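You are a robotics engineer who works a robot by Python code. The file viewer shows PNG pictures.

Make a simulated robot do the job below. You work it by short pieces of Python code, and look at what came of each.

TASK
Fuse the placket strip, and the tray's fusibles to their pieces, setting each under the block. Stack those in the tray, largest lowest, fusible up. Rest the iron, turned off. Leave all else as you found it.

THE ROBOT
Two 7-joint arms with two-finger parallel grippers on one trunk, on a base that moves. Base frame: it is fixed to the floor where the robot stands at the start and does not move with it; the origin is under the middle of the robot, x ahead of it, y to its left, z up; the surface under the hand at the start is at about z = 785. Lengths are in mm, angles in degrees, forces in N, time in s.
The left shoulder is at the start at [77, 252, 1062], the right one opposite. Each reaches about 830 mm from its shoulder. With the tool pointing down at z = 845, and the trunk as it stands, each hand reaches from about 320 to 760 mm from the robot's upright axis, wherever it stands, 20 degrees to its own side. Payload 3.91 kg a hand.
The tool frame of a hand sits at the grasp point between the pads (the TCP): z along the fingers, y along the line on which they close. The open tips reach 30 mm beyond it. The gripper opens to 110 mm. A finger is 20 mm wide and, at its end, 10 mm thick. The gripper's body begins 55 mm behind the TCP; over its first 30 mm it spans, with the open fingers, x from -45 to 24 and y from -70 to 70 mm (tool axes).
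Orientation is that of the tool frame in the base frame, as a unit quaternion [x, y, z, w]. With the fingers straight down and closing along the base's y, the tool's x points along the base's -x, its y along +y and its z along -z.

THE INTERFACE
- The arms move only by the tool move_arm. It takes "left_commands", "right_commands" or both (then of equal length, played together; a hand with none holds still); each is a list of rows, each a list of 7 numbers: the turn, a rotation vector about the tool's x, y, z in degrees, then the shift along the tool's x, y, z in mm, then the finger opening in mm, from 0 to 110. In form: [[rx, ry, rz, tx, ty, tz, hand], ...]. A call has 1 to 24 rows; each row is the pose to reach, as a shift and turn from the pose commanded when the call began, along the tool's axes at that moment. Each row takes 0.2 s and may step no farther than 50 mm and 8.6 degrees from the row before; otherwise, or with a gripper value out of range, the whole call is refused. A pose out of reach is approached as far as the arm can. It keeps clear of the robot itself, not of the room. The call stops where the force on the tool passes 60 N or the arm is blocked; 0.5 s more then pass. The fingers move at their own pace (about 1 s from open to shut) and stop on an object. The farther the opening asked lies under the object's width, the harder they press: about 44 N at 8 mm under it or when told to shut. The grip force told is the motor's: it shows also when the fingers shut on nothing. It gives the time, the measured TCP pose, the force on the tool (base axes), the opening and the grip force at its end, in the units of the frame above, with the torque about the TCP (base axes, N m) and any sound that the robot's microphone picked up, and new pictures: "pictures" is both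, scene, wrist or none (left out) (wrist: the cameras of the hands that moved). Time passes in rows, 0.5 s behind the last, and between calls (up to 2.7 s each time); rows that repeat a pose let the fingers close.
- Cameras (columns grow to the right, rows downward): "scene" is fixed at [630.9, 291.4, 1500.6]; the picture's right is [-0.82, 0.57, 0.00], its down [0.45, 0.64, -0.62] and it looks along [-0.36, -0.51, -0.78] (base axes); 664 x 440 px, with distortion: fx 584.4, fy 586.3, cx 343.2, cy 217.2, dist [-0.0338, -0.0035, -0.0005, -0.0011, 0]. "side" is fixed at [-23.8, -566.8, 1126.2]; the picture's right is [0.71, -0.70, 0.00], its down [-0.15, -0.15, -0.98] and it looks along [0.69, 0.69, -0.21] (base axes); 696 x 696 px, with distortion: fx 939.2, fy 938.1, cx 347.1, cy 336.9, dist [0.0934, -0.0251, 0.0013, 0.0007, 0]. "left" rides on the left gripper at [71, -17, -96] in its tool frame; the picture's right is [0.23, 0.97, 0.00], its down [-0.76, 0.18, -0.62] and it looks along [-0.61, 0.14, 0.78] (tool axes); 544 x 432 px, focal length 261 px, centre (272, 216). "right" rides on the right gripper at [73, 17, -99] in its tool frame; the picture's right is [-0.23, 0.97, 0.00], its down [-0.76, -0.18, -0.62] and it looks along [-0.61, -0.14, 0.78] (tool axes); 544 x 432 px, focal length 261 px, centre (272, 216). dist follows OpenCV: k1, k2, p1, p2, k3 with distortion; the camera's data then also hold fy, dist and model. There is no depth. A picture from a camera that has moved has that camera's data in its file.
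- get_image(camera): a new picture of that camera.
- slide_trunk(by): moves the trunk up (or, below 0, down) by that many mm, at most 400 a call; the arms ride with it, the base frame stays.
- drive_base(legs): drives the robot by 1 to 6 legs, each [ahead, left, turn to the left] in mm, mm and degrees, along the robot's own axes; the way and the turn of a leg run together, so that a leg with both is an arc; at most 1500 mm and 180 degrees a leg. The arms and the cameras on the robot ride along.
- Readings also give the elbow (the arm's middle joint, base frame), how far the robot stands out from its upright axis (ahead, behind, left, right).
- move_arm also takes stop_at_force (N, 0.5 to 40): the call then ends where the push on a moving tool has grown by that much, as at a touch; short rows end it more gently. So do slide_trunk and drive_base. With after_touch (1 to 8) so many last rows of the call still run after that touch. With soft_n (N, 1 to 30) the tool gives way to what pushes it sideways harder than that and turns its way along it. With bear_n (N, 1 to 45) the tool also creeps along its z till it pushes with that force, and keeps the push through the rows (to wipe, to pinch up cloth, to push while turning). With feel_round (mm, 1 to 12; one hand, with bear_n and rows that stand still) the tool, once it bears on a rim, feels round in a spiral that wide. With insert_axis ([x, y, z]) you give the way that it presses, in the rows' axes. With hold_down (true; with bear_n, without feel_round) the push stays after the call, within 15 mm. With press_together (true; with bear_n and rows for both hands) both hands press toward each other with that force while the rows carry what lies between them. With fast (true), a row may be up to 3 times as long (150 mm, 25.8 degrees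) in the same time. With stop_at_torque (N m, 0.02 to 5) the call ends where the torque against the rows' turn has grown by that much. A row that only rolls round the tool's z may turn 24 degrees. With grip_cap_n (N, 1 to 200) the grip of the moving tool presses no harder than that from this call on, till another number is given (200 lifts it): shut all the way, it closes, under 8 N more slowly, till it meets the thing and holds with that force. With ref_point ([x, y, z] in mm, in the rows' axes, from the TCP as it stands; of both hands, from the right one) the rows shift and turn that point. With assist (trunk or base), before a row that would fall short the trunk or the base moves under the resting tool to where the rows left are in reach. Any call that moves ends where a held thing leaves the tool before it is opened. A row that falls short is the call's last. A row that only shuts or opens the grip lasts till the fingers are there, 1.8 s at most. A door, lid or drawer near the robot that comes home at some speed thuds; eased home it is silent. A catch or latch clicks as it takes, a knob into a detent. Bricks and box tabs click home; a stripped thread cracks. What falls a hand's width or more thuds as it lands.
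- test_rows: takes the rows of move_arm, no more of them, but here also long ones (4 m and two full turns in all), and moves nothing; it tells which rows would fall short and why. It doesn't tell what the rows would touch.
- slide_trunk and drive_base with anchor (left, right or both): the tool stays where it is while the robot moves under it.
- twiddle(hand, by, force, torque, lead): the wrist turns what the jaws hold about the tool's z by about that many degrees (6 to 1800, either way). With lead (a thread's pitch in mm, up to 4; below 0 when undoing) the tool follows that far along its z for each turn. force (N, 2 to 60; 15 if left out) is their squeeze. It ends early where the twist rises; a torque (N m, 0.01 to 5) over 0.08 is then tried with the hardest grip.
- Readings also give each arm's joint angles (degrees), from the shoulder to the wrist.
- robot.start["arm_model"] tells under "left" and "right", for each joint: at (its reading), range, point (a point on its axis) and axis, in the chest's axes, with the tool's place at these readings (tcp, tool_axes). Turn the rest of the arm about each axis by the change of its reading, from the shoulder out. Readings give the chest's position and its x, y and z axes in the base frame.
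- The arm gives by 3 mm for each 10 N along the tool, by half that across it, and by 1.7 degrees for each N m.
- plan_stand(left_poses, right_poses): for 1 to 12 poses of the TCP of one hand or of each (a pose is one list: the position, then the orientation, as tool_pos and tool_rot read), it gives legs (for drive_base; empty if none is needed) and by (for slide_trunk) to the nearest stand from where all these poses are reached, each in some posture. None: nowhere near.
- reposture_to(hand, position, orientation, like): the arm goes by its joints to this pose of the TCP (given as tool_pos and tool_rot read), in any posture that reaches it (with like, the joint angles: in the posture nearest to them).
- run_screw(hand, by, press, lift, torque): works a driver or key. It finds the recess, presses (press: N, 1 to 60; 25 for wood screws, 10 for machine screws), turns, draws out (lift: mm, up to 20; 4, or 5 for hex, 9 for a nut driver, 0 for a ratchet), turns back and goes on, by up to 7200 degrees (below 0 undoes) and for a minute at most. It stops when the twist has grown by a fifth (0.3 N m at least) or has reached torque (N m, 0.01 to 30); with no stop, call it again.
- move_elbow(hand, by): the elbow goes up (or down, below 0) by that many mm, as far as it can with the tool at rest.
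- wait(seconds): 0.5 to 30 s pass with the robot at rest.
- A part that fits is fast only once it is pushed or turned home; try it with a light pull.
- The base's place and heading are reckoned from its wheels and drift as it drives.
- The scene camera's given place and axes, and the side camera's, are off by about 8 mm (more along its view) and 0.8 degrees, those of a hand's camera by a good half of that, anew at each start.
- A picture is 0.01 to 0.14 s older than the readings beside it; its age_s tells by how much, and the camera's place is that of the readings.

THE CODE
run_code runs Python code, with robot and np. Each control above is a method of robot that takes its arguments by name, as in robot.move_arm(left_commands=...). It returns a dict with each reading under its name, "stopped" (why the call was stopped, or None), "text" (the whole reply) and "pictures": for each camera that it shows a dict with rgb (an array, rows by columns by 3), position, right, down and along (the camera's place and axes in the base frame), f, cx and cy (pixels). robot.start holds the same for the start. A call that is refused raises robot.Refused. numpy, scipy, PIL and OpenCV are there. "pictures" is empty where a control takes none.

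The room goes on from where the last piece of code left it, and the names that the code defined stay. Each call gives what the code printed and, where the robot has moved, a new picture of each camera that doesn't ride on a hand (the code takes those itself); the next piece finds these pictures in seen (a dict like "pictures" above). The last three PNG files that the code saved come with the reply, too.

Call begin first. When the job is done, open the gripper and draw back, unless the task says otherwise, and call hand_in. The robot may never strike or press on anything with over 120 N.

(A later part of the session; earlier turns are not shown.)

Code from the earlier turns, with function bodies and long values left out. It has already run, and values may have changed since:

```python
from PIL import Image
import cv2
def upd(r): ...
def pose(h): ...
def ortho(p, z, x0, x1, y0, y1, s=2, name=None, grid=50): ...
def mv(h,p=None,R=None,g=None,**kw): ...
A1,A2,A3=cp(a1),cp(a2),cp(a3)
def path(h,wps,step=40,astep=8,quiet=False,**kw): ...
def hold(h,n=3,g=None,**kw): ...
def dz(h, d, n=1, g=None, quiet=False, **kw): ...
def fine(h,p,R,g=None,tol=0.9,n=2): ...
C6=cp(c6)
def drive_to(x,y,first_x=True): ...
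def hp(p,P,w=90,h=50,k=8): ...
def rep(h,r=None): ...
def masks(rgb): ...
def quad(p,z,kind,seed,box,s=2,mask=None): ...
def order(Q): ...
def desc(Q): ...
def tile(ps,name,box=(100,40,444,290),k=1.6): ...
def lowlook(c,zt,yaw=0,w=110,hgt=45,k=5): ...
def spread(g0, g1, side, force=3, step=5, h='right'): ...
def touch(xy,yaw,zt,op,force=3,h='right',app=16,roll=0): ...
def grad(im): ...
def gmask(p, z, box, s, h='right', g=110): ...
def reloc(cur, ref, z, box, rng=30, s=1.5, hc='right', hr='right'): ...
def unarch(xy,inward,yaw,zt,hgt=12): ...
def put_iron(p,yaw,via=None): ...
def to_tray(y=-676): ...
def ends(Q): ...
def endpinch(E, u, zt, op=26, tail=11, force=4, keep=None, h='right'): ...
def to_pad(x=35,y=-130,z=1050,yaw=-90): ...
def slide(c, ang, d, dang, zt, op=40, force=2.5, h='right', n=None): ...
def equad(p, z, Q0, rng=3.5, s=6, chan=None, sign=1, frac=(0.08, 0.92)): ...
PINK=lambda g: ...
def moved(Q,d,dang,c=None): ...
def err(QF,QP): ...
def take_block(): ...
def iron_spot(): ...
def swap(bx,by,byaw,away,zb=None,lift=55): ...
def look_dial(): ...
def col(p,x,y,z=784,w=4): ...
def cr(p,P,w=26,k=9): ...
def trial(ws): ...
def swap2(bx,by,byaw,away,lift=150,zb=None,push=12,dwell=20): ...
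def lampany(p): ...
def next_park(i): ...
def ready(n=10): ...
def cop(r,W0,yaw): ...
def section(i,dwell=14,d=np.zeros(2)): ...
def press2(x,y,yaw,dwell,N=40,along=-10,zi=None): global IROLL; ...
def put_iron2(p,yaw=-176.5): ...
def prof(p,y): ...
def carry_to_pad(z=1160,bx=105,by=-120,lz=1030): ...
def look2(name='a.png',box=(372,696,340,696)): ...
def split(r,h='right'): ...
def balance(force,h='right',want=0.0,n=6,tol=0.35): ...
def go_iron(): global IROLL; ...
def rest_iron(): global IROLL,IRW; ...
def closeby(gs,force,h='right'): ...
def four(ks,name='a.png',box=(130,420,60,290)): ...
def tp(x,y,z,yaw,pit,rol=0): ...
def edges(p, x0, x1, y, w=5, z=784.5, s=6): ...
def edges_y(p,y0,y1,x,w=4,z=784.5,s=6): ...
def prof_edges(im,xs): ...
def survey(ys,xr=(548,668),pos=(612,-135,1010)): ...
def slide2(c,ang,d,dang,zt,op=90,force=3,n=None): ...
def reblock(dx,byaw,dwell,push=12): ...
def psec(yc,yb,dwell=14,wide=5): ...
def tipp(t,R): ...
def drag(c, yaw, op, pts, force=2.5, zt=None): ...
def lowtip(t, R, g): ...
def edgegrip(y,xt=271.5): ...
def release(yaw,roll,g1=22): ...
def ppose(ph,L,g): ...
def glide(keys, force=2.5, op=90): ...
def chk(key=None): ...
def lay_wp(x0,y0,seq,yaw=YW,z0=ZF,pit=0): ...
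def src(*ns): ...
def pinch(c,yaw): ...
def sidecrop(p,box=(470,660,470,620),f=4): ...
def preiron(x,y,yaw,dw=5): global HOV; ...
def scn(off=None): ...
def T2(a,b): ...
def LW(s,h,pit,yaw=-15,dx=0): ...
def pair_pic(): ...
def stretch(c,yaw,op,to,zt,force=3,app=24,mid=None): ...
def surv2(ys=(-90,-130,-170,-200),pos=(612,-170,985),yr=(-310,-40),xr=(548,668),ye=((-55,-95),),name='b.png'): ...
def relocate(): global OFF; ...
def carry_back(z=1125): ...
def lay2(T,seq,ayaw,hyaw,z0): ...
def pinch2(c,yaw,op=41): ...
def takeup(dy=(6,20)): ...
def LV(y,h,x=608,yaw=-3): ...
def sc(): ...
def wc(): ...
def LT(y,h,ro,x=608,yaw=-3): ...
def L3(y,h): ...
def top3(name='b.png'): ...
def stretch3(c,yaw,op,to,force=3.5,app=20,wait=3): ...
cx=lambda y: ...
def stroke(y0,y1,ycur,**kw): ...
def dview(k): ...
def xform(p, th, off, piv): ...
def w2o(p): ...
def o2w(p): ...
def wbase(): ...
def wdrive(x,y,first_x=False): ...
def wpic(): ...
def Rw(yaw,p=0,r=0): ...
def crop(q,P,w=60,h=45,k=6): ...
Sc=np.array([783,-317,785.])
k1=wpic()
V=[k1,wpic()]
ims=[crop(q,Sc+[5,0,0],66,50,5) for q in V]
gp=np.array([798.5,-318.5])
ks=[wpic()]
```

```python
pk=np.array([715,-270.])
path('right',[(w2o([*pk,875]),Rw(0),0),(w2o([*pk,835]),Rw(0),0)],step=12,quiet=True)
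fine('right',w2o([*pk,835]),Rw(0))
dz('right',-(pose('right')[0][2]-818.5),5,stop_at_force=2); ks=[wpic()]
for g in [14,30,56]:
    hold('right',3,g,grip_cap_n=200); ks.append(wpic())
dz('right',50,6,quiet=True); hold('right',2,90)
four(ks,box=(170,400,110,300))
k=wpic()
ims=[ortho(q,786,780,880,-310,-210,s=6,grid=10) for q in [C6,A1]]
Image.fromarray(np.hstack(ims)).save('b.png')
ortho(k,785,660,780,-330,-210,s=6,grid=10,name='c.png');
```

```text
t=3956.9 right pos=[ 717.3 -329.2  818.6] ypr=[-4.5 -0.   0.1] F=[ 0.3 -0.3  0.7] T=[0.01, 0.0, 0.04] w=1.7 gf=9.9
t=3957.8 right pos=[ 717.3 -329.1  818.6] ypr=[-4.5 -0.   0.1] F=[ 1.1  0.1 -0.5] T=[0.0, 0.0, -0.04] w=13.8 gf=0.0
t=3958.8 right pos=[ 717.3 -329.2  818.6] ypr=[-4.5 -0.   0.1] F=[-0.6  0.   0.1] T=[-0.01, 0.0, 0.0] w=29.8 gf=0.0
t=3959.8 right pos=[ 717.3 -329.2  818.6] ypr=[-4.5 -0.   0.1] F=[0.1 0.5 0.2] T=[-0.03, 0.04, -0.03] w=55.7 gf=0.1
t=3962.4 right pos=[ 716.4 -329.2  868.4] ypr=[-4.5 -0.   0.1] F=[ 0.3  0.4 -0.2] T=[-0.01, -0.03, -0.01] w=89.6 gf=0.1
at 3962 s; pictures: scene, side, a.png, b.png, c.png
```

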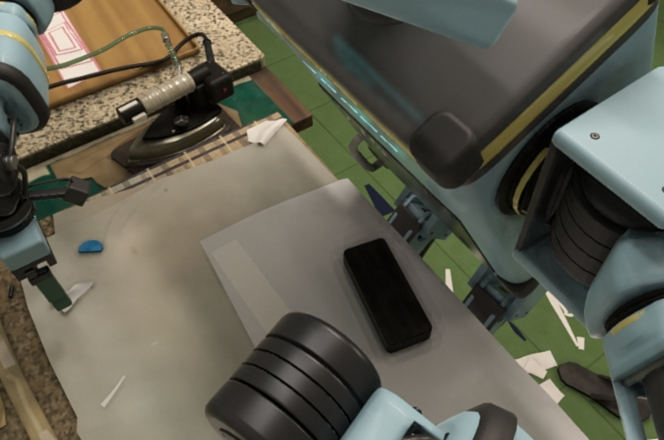

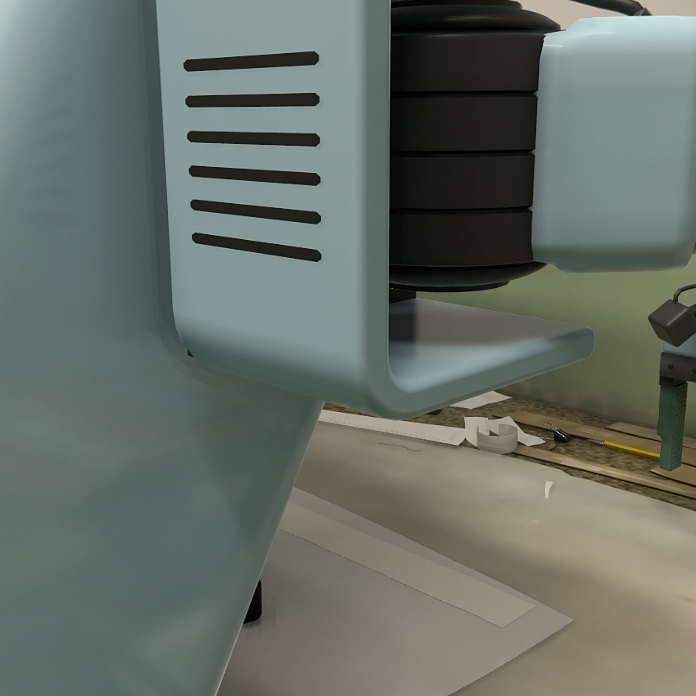

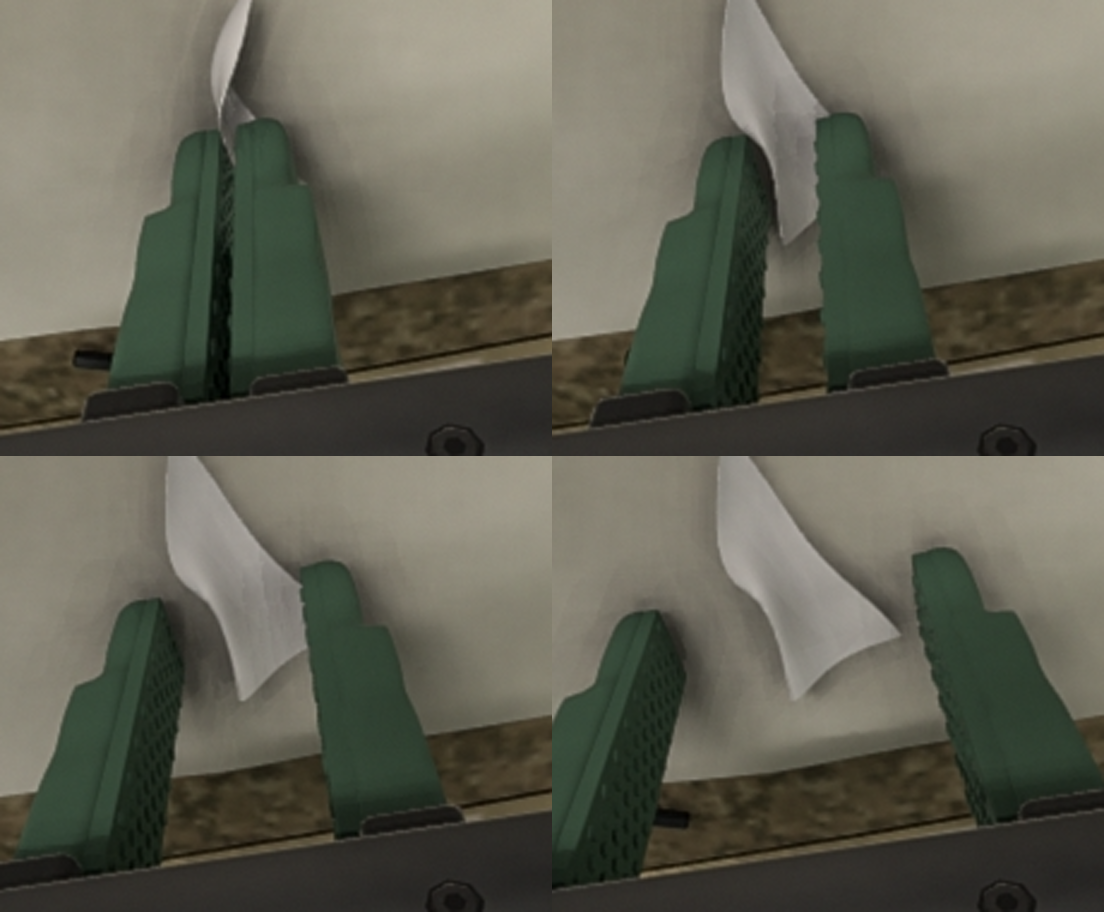

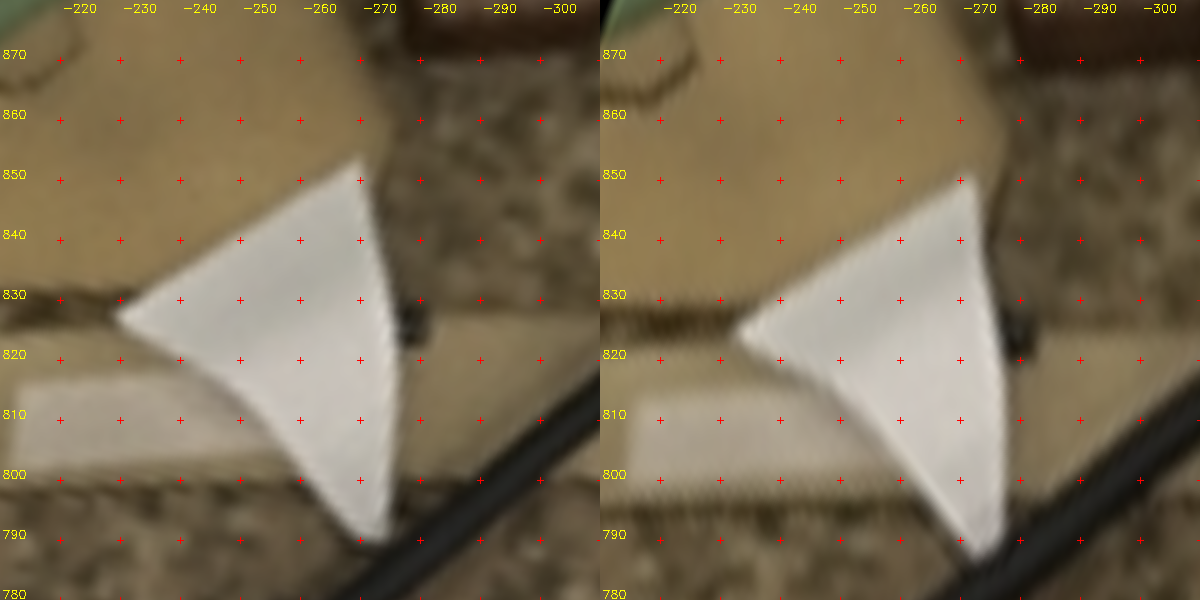

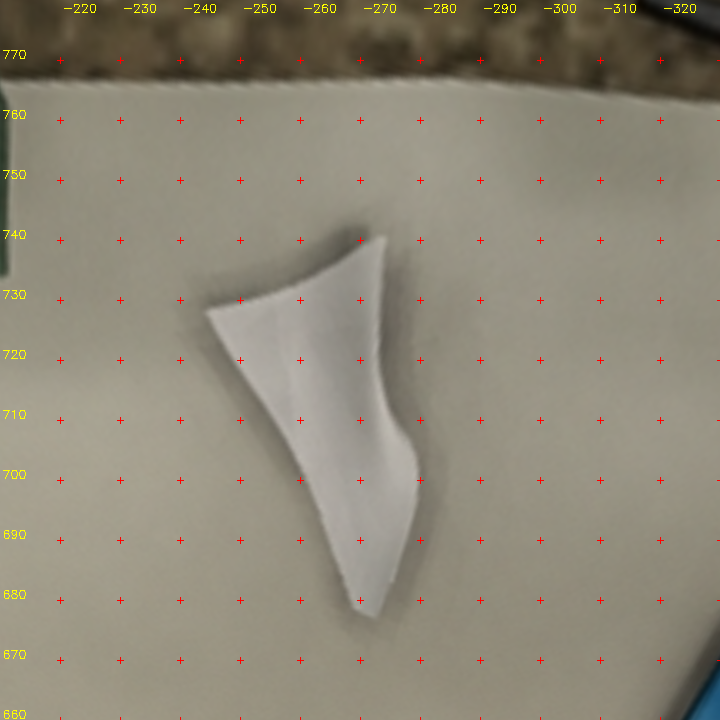

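```python
V=[]
Pk=np.array([712,-265,790.])
mv('right',w2o([715,-265,880]),Rw(-80),90,step=15,quiet=True); mv('right',w2o([715,-255,850]),Rw(-80,25),90,step=15,astep=5,quiet=True); V.append(wpic())
mv('right',w2o([715,-310,885]),Rw(-80,0),90,step=15,astep=5,quiet=True); V.append(wpic())
mv('right',w2o([720,-265,880]),Rw(0,0),90,step=15,astep=7,quiet=True);mv('right',w2o([705,-265,850]),Rw(0,30),90,step=15,astep=5,quiet=True); V.append(wpic())
mv('right',w2o([780,-265,890]),Rw(0,0),90,step=15,astep=5); V.append(wpic())
ims=[crop(q,Pk,66,50,5) for q in V]
Image.fromarray(np.vstack([np.hstack(ims[:2]),np.hstack(ims[2:])])).save('a.png')
ims=[np.clip(ortho(q,786,808,842,-296,-262,s=18,grid=0).astype(float)*1.8,0,255).astype(np.uint8) for q in [C6,A1]]
Image.fromarray(np.hstack(ims)).save('b.png')
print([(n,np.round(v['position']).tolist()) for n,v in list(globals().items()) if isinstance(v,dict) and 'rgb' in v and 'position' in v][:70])
```

```text
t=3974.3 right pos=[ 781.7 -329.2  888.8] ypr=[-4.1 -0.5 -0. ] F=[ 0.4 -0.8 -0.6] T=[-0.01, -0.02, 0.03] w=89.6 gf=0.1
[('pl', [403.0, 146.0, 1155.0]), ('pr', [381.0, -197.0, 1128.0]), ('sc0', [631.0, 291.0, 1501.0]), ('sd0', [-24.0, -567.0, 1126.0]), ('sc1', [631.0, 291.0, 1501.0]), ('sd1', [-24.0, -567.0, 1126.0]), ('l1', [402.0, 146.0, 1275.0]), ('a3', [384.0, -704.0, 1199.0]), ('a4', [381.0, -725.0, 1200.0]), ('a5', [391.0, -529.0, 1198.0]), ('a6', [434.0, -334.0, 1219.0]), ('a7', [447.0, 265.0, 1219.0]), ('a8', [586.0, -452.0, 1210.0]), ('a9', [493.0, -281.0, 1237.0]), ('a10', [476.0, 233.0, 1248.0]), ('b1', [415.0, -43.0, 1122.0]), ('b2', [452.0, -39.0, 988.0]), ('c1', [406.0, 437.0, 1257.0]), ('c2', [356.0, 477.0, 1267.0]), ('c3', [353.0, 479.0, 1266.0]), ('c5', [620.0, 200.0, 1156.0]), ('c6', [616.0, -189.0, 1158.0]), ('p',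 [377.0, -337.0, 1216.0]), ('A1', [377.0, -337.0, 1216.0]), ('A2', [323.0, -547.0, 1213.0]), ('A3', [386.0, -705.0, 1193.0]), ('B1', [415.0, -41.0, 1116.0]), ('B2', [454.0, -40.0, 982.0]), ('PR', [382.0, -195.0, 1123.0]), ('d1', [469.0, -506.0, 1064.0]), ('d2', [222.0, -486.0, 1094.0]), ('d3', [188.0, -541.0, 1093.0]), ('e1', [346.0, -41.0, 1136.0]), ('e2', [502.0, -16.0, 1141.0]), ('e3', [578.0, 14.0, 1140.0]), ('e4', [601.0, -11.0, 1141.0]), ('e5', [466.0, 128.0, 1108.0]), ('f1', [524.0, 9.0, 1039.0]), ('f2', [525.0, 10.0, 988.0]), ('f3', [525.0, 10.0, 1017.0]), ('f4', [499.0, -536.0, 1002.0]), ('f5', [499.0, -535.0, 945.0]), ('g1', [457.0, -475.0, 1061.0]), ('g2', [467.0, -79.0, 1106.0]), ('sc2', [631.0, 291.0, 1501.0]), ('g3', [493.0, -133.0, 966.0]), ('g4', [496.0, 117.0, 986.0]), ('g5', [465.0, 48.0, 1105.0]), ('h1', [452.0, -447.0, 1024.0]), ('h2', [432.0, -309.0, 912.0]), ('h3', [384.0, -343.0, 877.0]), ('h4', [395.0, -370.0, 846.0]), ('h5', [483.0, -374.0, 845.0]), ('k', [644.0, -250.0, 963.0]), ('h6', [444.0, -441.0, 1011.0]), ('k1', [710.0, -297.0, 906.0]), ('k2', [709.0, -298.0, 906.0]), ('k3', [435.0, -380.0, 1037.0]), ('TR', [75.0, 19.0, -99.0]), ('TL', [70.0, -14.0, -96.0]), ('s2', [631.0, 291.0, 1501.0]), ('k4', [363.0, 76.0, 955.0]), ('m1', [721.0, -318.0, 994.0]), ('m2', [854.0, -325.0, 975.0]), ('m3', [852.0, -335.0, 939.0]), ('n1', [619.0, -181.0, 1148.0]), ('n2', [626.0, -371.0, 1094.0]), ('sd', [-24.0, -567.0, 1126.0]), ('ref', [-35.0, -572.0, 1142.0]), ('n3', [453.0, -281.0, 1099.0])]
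at 3974 s; pictures: scene, side, a.png, b.png
```

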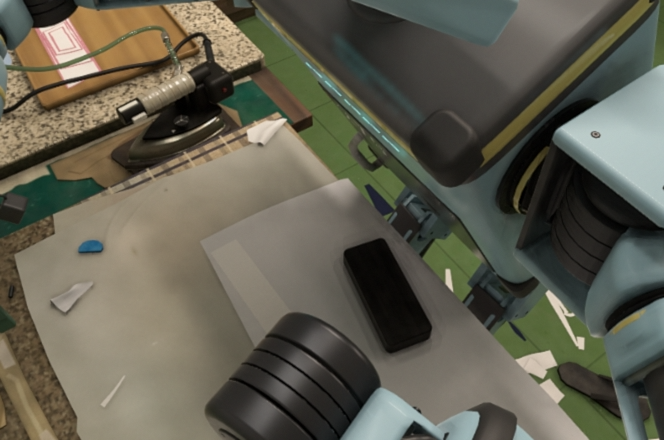

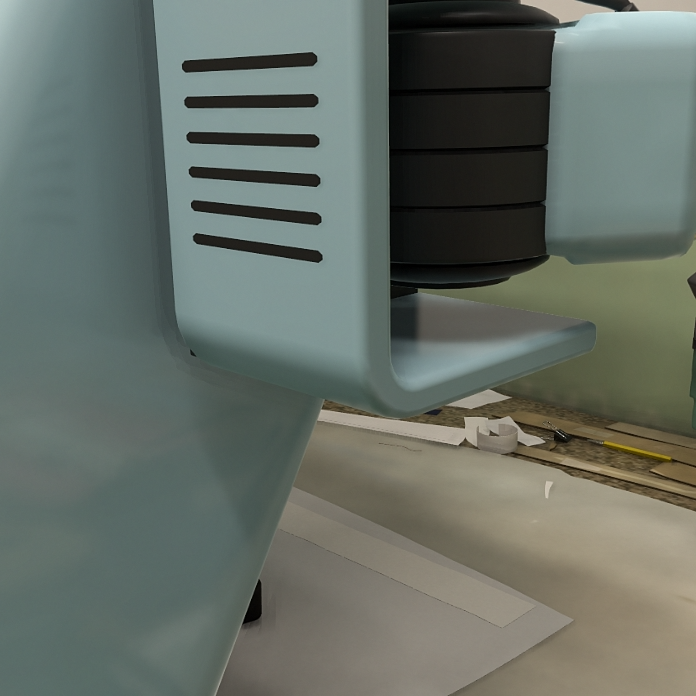

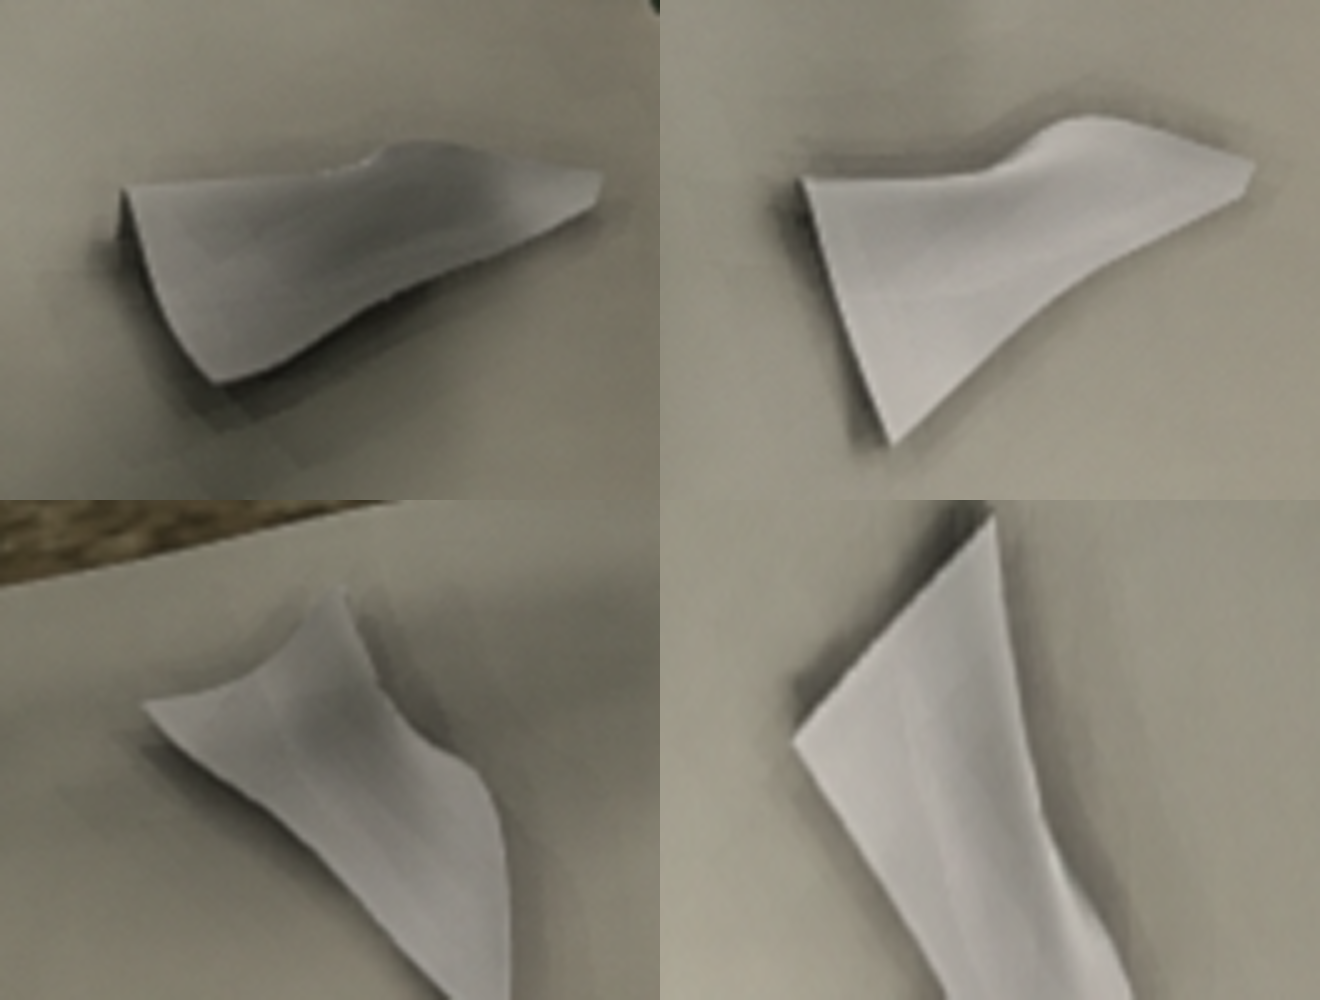

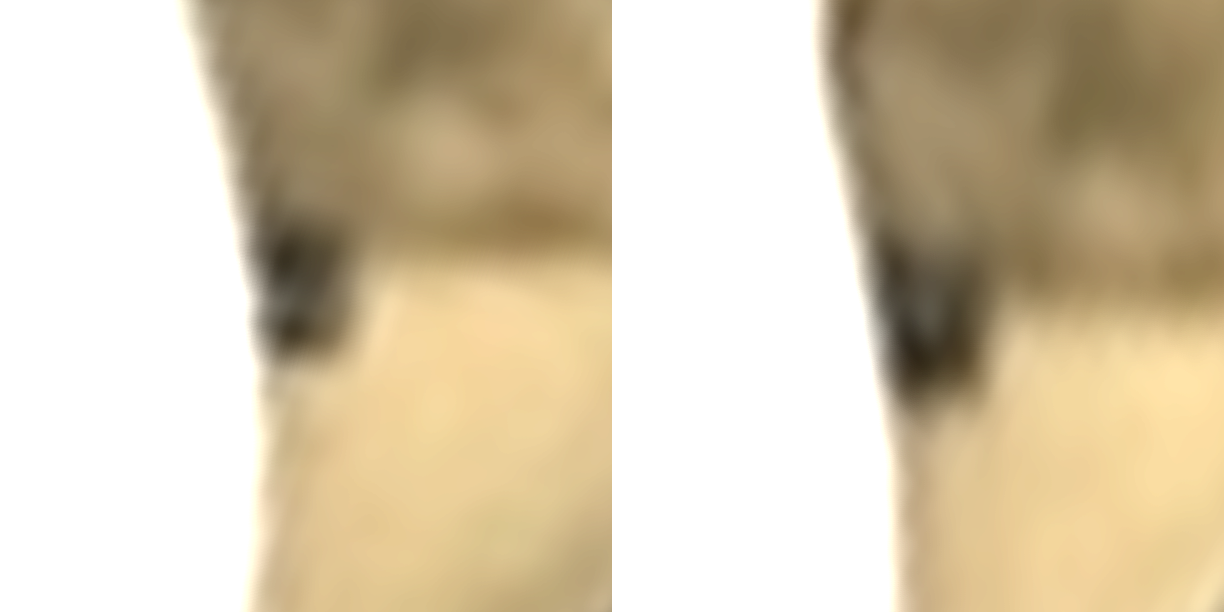

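```python
rc=np.array([779,-325.5]); nrm=np.array([np.cos(np.radians(-21)),np.sin(np.radians(-21))])
gp=rc+3*nrm
r=path('right',[(w2o([*gp,870]),Rw(-21),28),(w2o([*gp,835]),Rw(-21),28)],step=15,astep=6,quiet=True); hold('right',2,28)
fine('right',w2o([*gp,835]),Rw(-21),tol=0.6); k=wpic()
im=ortho(k,784,755,805,-350,-300,s=12,grid=10)
g=ortho(k,784,766,792,-342,-308,s=12,grid=0).astype(int); m=(g.max(2)<45).astype(np.uint8); m=cv2.morphologyEx(m,cv2.MORPH_CLOSE,np.ones((41,41),np.uint8))
ct=max(cv2.findContours(m,cv2.RETR_EXTERNAL,cv2.CHAIN_APPROX_NONE)[0],key=cv2.contourArea); (c,r_),(w,h),a=cv2.minAreaRect(ct); print(792-r_/12,-308-c/12,w/12,h/12,a)
Image.fromarray(im).save('a.png')
```

```text
t=3976.7 right pos=[ 777.2 -390.7  835.7] ypr=[-25.3   0.2  -0.1] F=[-0.3 -0.2  0.4] T=[-0.03, 0.02, 0.01] w=27.5 gf=0.0
777.4393641153971 -326.8533821105957 19.988157908121746 7.357288996378581 22.166345596313477
at 3978 s; pictures: scene, side, a.png
```

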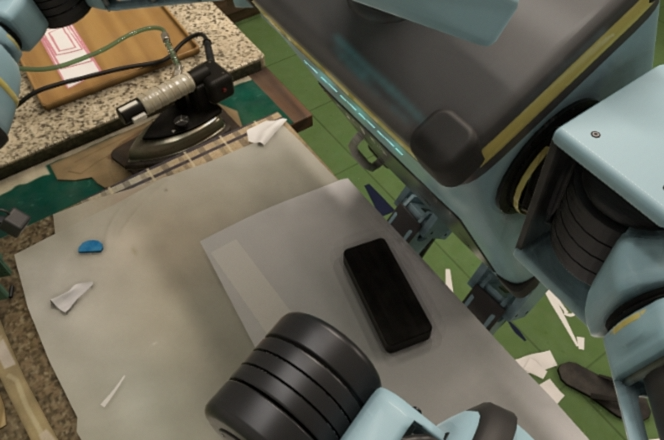

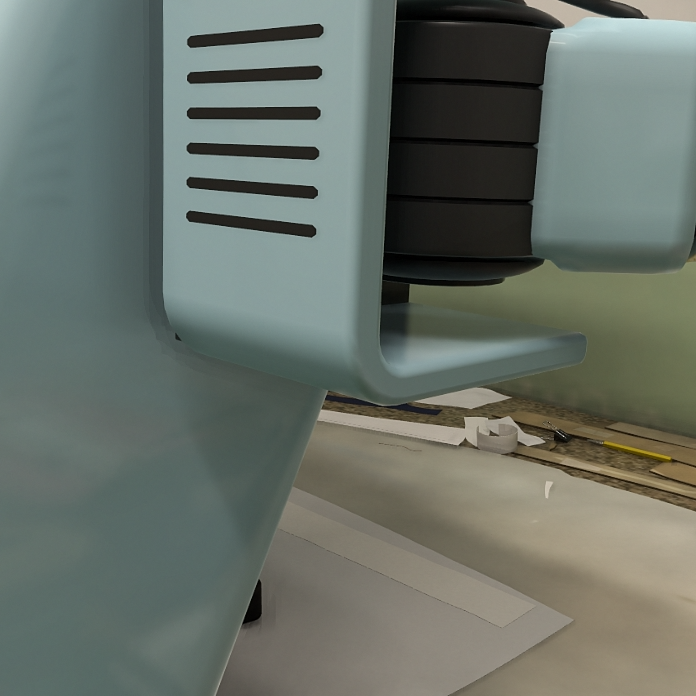

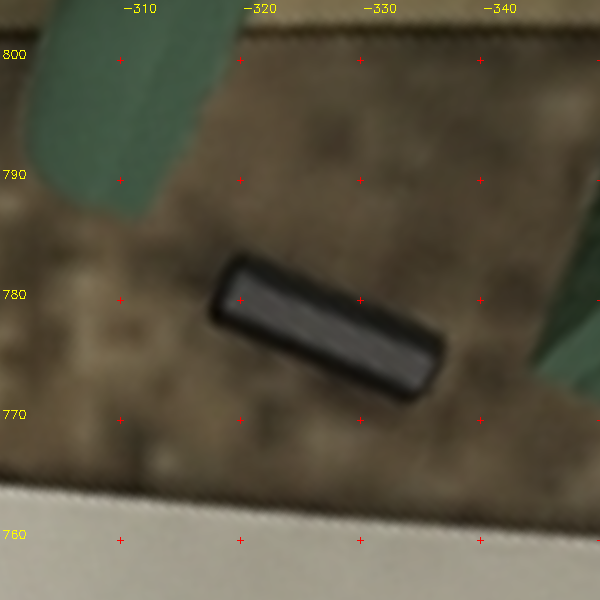

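```python
rc=np.array([777.5,-326.7]); nrm=np.array([np.cos(np.radians(-22)),np.sin(np.radians(-22))]); gp=rc+3.3*nrm
mv('right',w2o([*gp,820]),Rw(-22),28,step=5,quiet=True); fine('right',w2o([*gp,820]),Rw(-22),tol=0.6,n=3); ks=[wpic()]
r=dz('right',-(pose('right')[0][2]-811.8),4,stop_at_force=2.5); print(o2w(pose('right')[0])); ks.append(wpic())
if pose('right')[0][2]<813.2:
    r=hold('right',5,0,grip_cap_n=10); ks.append(wpic()); zg=pose('right')[0][2]
    dz('right',20,5); ks.append(wpic())
four(ks,box=(190,380,120,270))
```

```text
t=3982.0 right pos=[ 778.4 -391.1  811.3] ypr=[-26.4   0.1   0.4] F=[ 0.  -0.2  0.4] T=[0.0, 0.01, -0.01] w=27.5 gf=0.0
[ 782.1 -326.9  811.3]
t=3983.7 right pos=[ 778.4 -391.1  811.2] ypr=[-26.1   0.2   0.2] F=[-0.8 -0.9  0.4] T=[0.0, -0.01, -0.01] w=19.3 gf=12.3
t=3985.2 right pos=[ 777.7 -392.4  831.6] ypr=[-26.1   0.4   0.4] F=[ 0.5  0.4 -0.5] T=[0.0, 0.0, -0.05] w=19.3 gf=10.8
at 3985 s; pictures: scene, side, a.png
```

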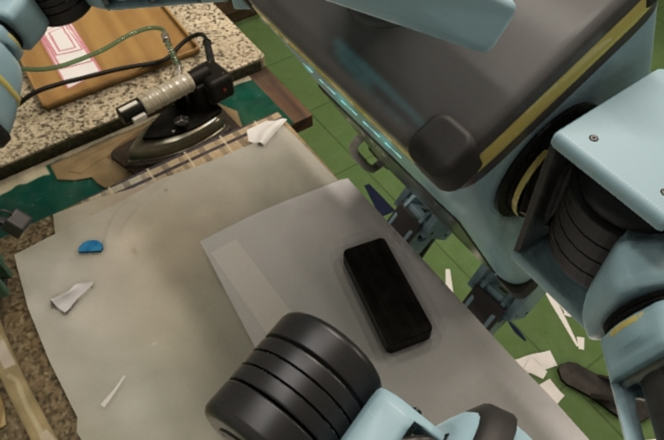

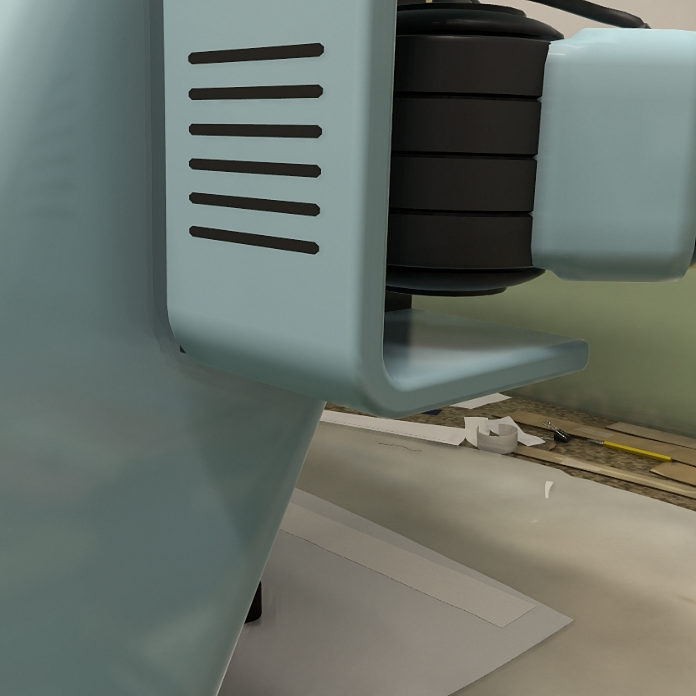

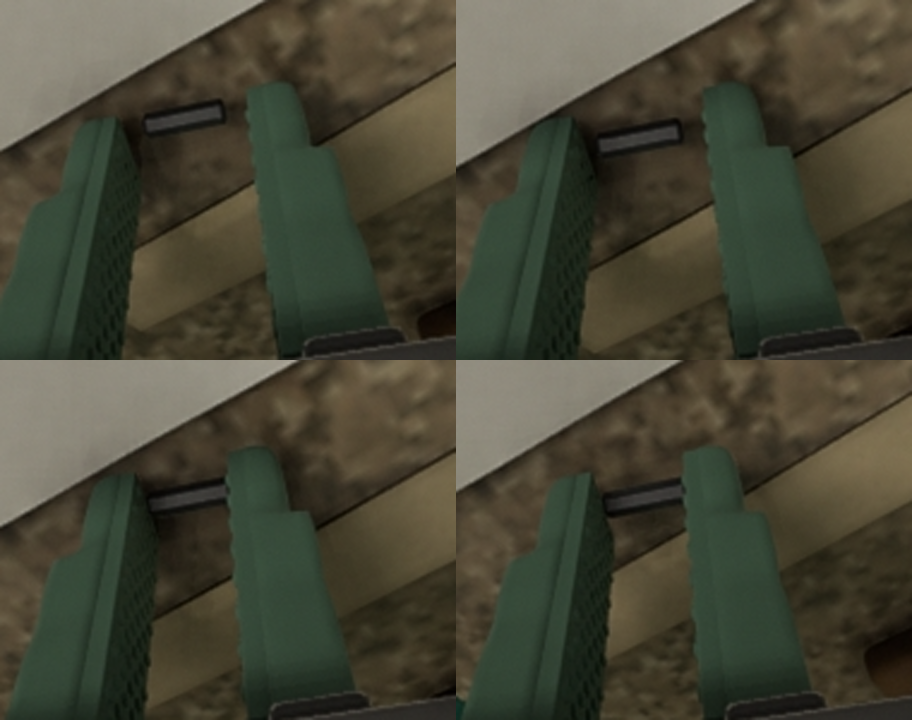

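```python
gp=np.array([828.3,-272.])
mv('right',w2o([*gp,832]),Rw(3),0,step=10,astep=4,quiet=True); mv('right',w2o([*gp,819]),Rw(3),0,step=4,quiet=True); fine('right',w2o([*gp,819]),Rw(3),tol=0.7,n=3); ks=[wpic()]
r=dz('right',-(pose('right')[0][2]-812.5),8,stop_at_force=1.5); print(o2w(pose('right')[0]))
r=upd(robot.move_arm(right_commands=[[0,0,0,0,0,0,0.]]*3,bear_n=1.5)); rep('right'); ks.append(wpic())
dz('right',0.6,1,quiet=True)
hold('right',4,27,grip_cap_n=200); ks.append(wpic())
dz('right',6,3,quiet=True); dz('right',44,5,quiet=True); hold('right',2,80); k=wpic(); ks.append(k)
four(ks,box=(190,380,120,270))
Image.fromarray(np.hstack([ortho(q,786,780,880,-310,-210,s=6,grid=10) for q in [C6,k]])).save('b.png')
```

```text
t=3992.0 right pos=[ 828.4 -341.1  813.4] ypr=[-1.4  0.3 -0.1] F=[ 0.1 -0.5  0.8] T=[-0.01, 0.05, 0.0] w=19.3 gf=11.7
   >> stopped in row 8 (right hand): the force on the tool changed by as much as was asked; the commanded pose now lies on the row's line, as far along as the tool got
[ 828.2 -273.3  813.4]
t=3992.8 right pos=[ 828.4 -341.1  813.4] ypr=[-1.4  0.3  0. ] F=[-0.5 -1.2  1.6] T=[0.05, -0.01, -0.01] w=19.3 gf=11.8
t=3994.3 right pos=[ 828.1 -341.1  813.5] ypr=[-1.3 -0.1  0.5] F=[ 0.1 -0.5  0.4] T=[0.01, -0.02, 0.01] w=26.9 gf=0.0
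t=3997.9 right pos=[ 827.7 -340.5  862. ] ypr=[-1.4 -0.1  0.3] F=[-0.1  0.3  1.2] T=[0.01, -0.03, -0.02] w=79.6 gf=0.1
at 3998 s; pictures: scene, side, a.png, b.png
```

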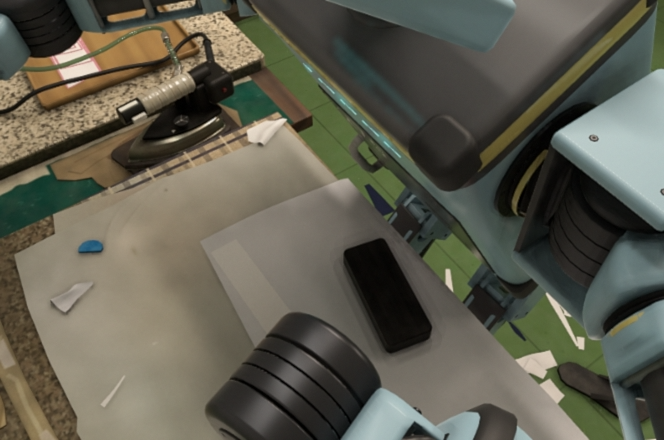

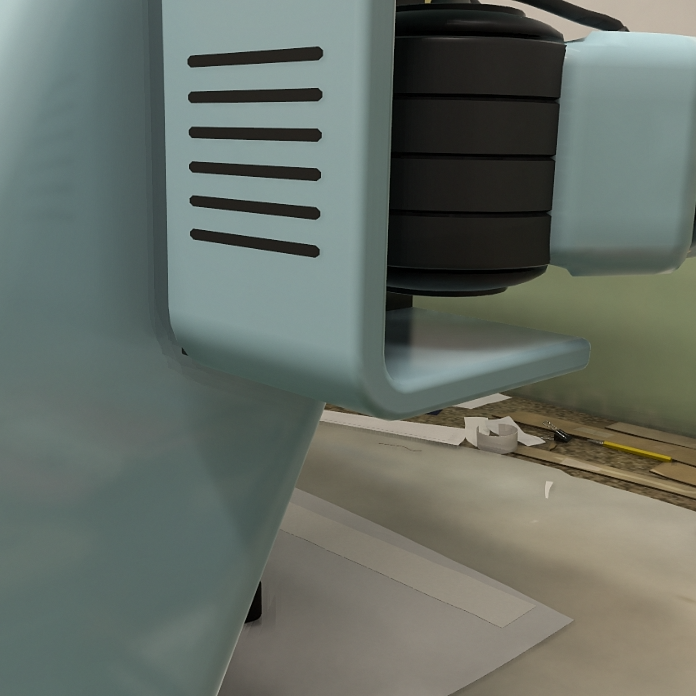

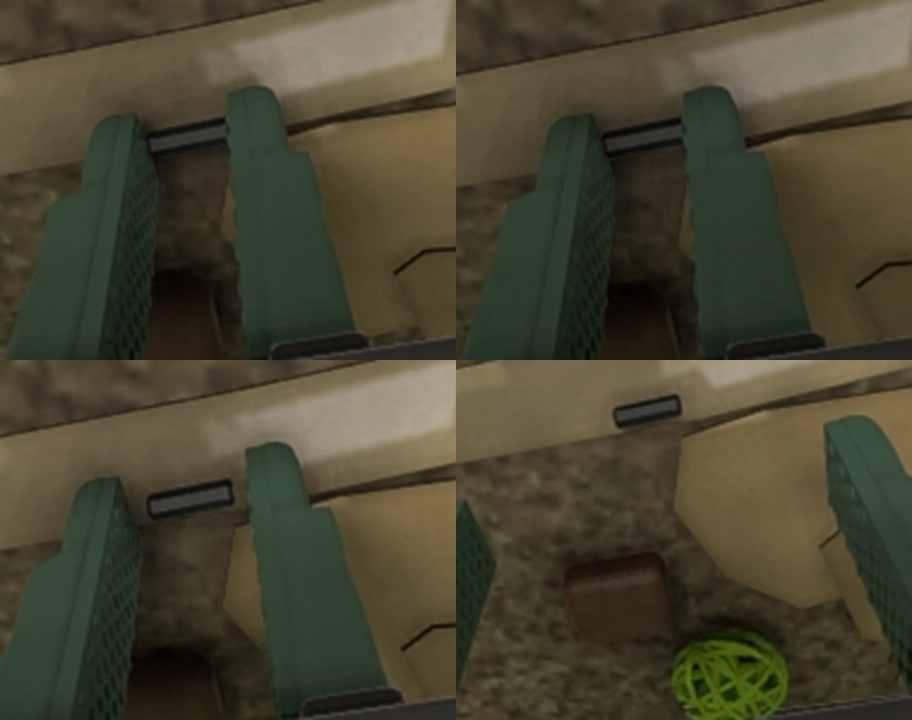

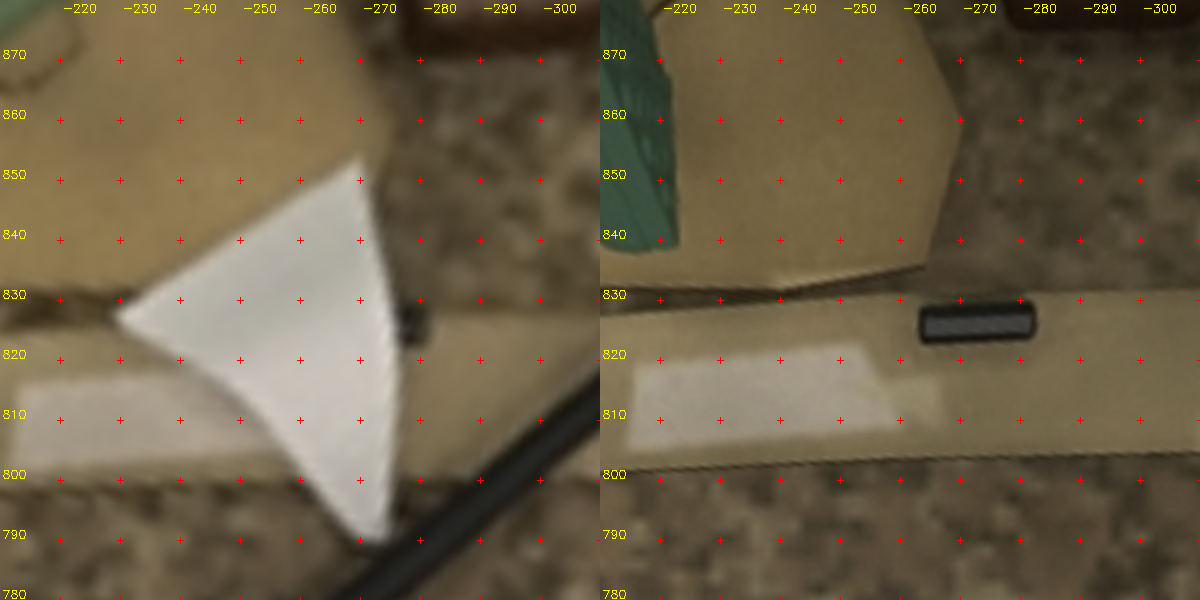

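```python
gp=np.array([722,-271.])
path('right',[(w2o([770,-271,875]),Rw(0),26),(w2o([*gp,865]),Rw(0),26),(w2o([*gp,838]),Rw(0),26)],step=14,quiet=True); hold('right',2,26)
fine('right',w2o([*gp,838]),Rw(0),tol=0.7); ks=[wpic()]
dz('right',-(pose('right')[0][2]-818),5,stop_at_force=2); ks.append(wpic()); print(o2w(pose('right')[0]))
hold('right',5,0,grip_cap_n=6); ks.append(wpic())
dz('right',25,5); ks.append(wpic())
four(ks,box=(170,400,90,280))
```

```text
t=4001.0 right pos=[ 722.4 -330.8  838.1] ypr=[-4.2  0.  -0.3] F=[ 0.2 -0.4  0. ] T=[0.04, -0.02, 0.0] w=26.0 gf=0.0
t=4002.4 right pos=[ 721.9 -331.7  817.9] ypr=[-4.2  0.  -0.3] F=[-0.2 -0.1 -0.2] T=[0.02, 0.03, 0.01] w=26.0 gf=0.0
[ 721.3 -271.9  817.9]
t=4005.0 right pos=[ 721.9 -331.6  817.9] ypr=[-4.2  0.  -0.3] F=[0.7 0.1 0.6] T=[0.05, -0.02, 0.02] w=1.6 gf=5.8
t=4006.4 right pos=[ 722.9 -332.1  844.4] ypr=[-4.2  0.  -0.3] F=[0.3 0.2 0. ] T=[0.01, 0.0, -0.01] w=1.6 gf=6.4
at 4006 s; pictures: scene, side, a.png
```

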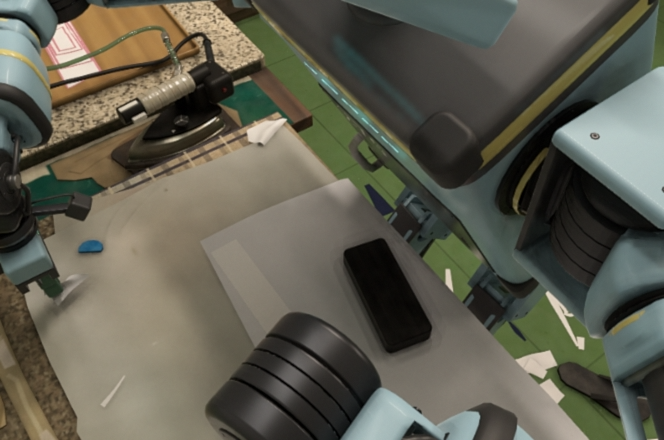

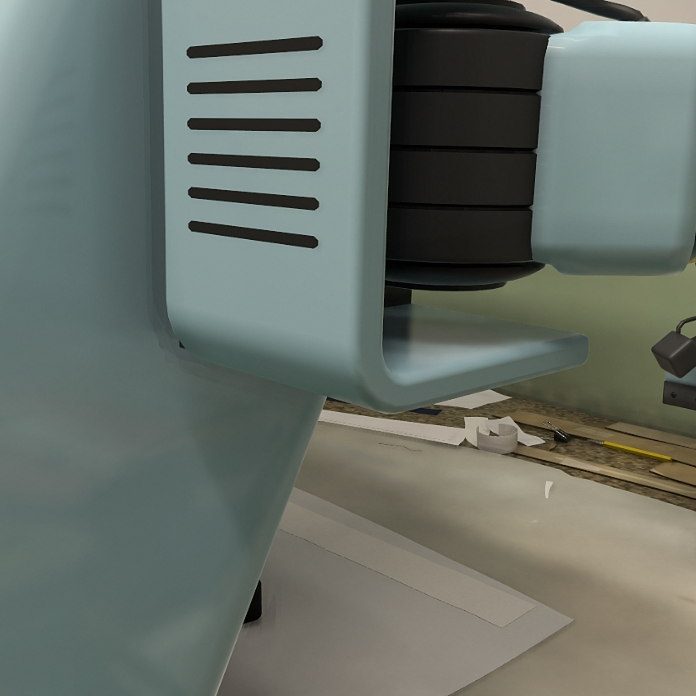

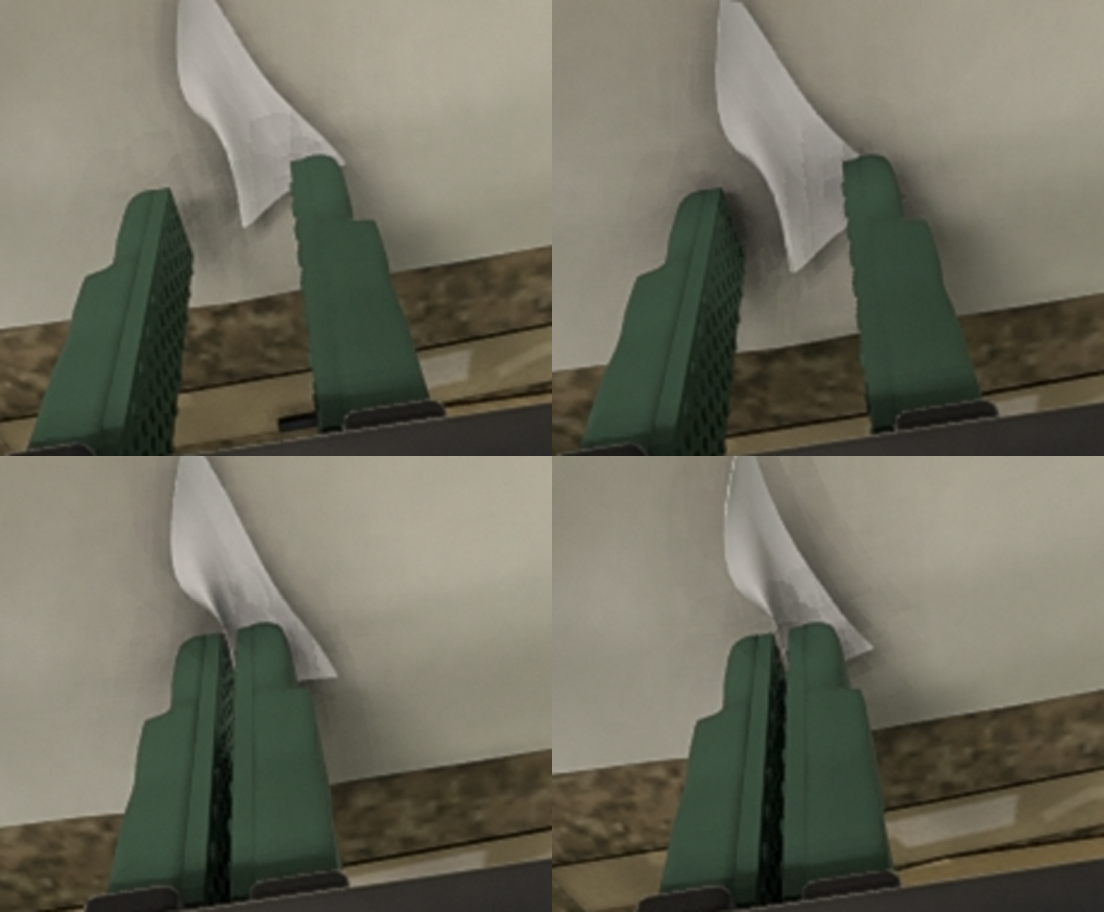

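```python
gp=np.array([831.5,-256.])
path('right',[(w2o([770,-265,856]),Rw(10),0),(w2o([*gp,850]),Rw(22),0)],step=12,astep=4,quiet=True); fine('right',w2o([*gp,850]),Rw(22),tol=0.8)
mv('right',w2o([*gp,828]),Rw(22),0,step=5,quiet=True); fine('right',w2o([*gp,828]),Rw(22),tol=0.8); ks=[wpic()]
dz('right',-(pose('right')[0][2]-822),4,stop_at_force=1.5); ks.append(wpic()); print(o2w(pose('right')[0]))
hold('right',3,12,grip_cap_n=200); hold('right',3,26); ks.append(wpic())
dz('right',8,3,quiet=True); dz('right',42,5,quiet=True); hold('right',2,90); ks.append(wpic())
mv('right',w2o([850,-262,890]),Rw(0),90,step=12,quiet=True); k=wpic()
four(ks,box=(170,400,90,280))
Image.fromarray(np.hstack([ortho(q,786,780,880,-310,-210,s=6,grid=10) for q in [C6,k]])).save('b.png')
```

```text
t=4014.3 right pos=[ 832.9 -325.4  821.9] ypr=[17.6  0.2  0.1] F=[ 0.5  0.4 -0.2] T=[-0.01, -0.03, -0.01] w=1.6 gf=6.0
[ 831.5 -257.3  821.9]
t=4015.4 right pos=[ 833.1 -325.1  822. ] ypr=[17.5 -0.2 -0.1] F=[ 0.5 -0.6  0.9] T=[-0.01, 0.0, 0.03] w=12.1 gf=0.1
t=4016.4 right pos=[ 833.1 -325.1  822. ] ypr=[17.5 -0.1 -0.1] F=[-0.1 -0.5 -0.3] T=[0.03, -0.01, -0.01] w=25.8 gf=0.0
t=4019.9 right pos=[ 833.5 -325.2  871.1] ypr=[17.5 -0.2 -0.1] F=[-0.8  0.5  1. ] T=[0.01, -0.01, 0.03] w=90.5 gf=0.1
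at 4021 s; pictures: scene, side, a.png, b.png
```

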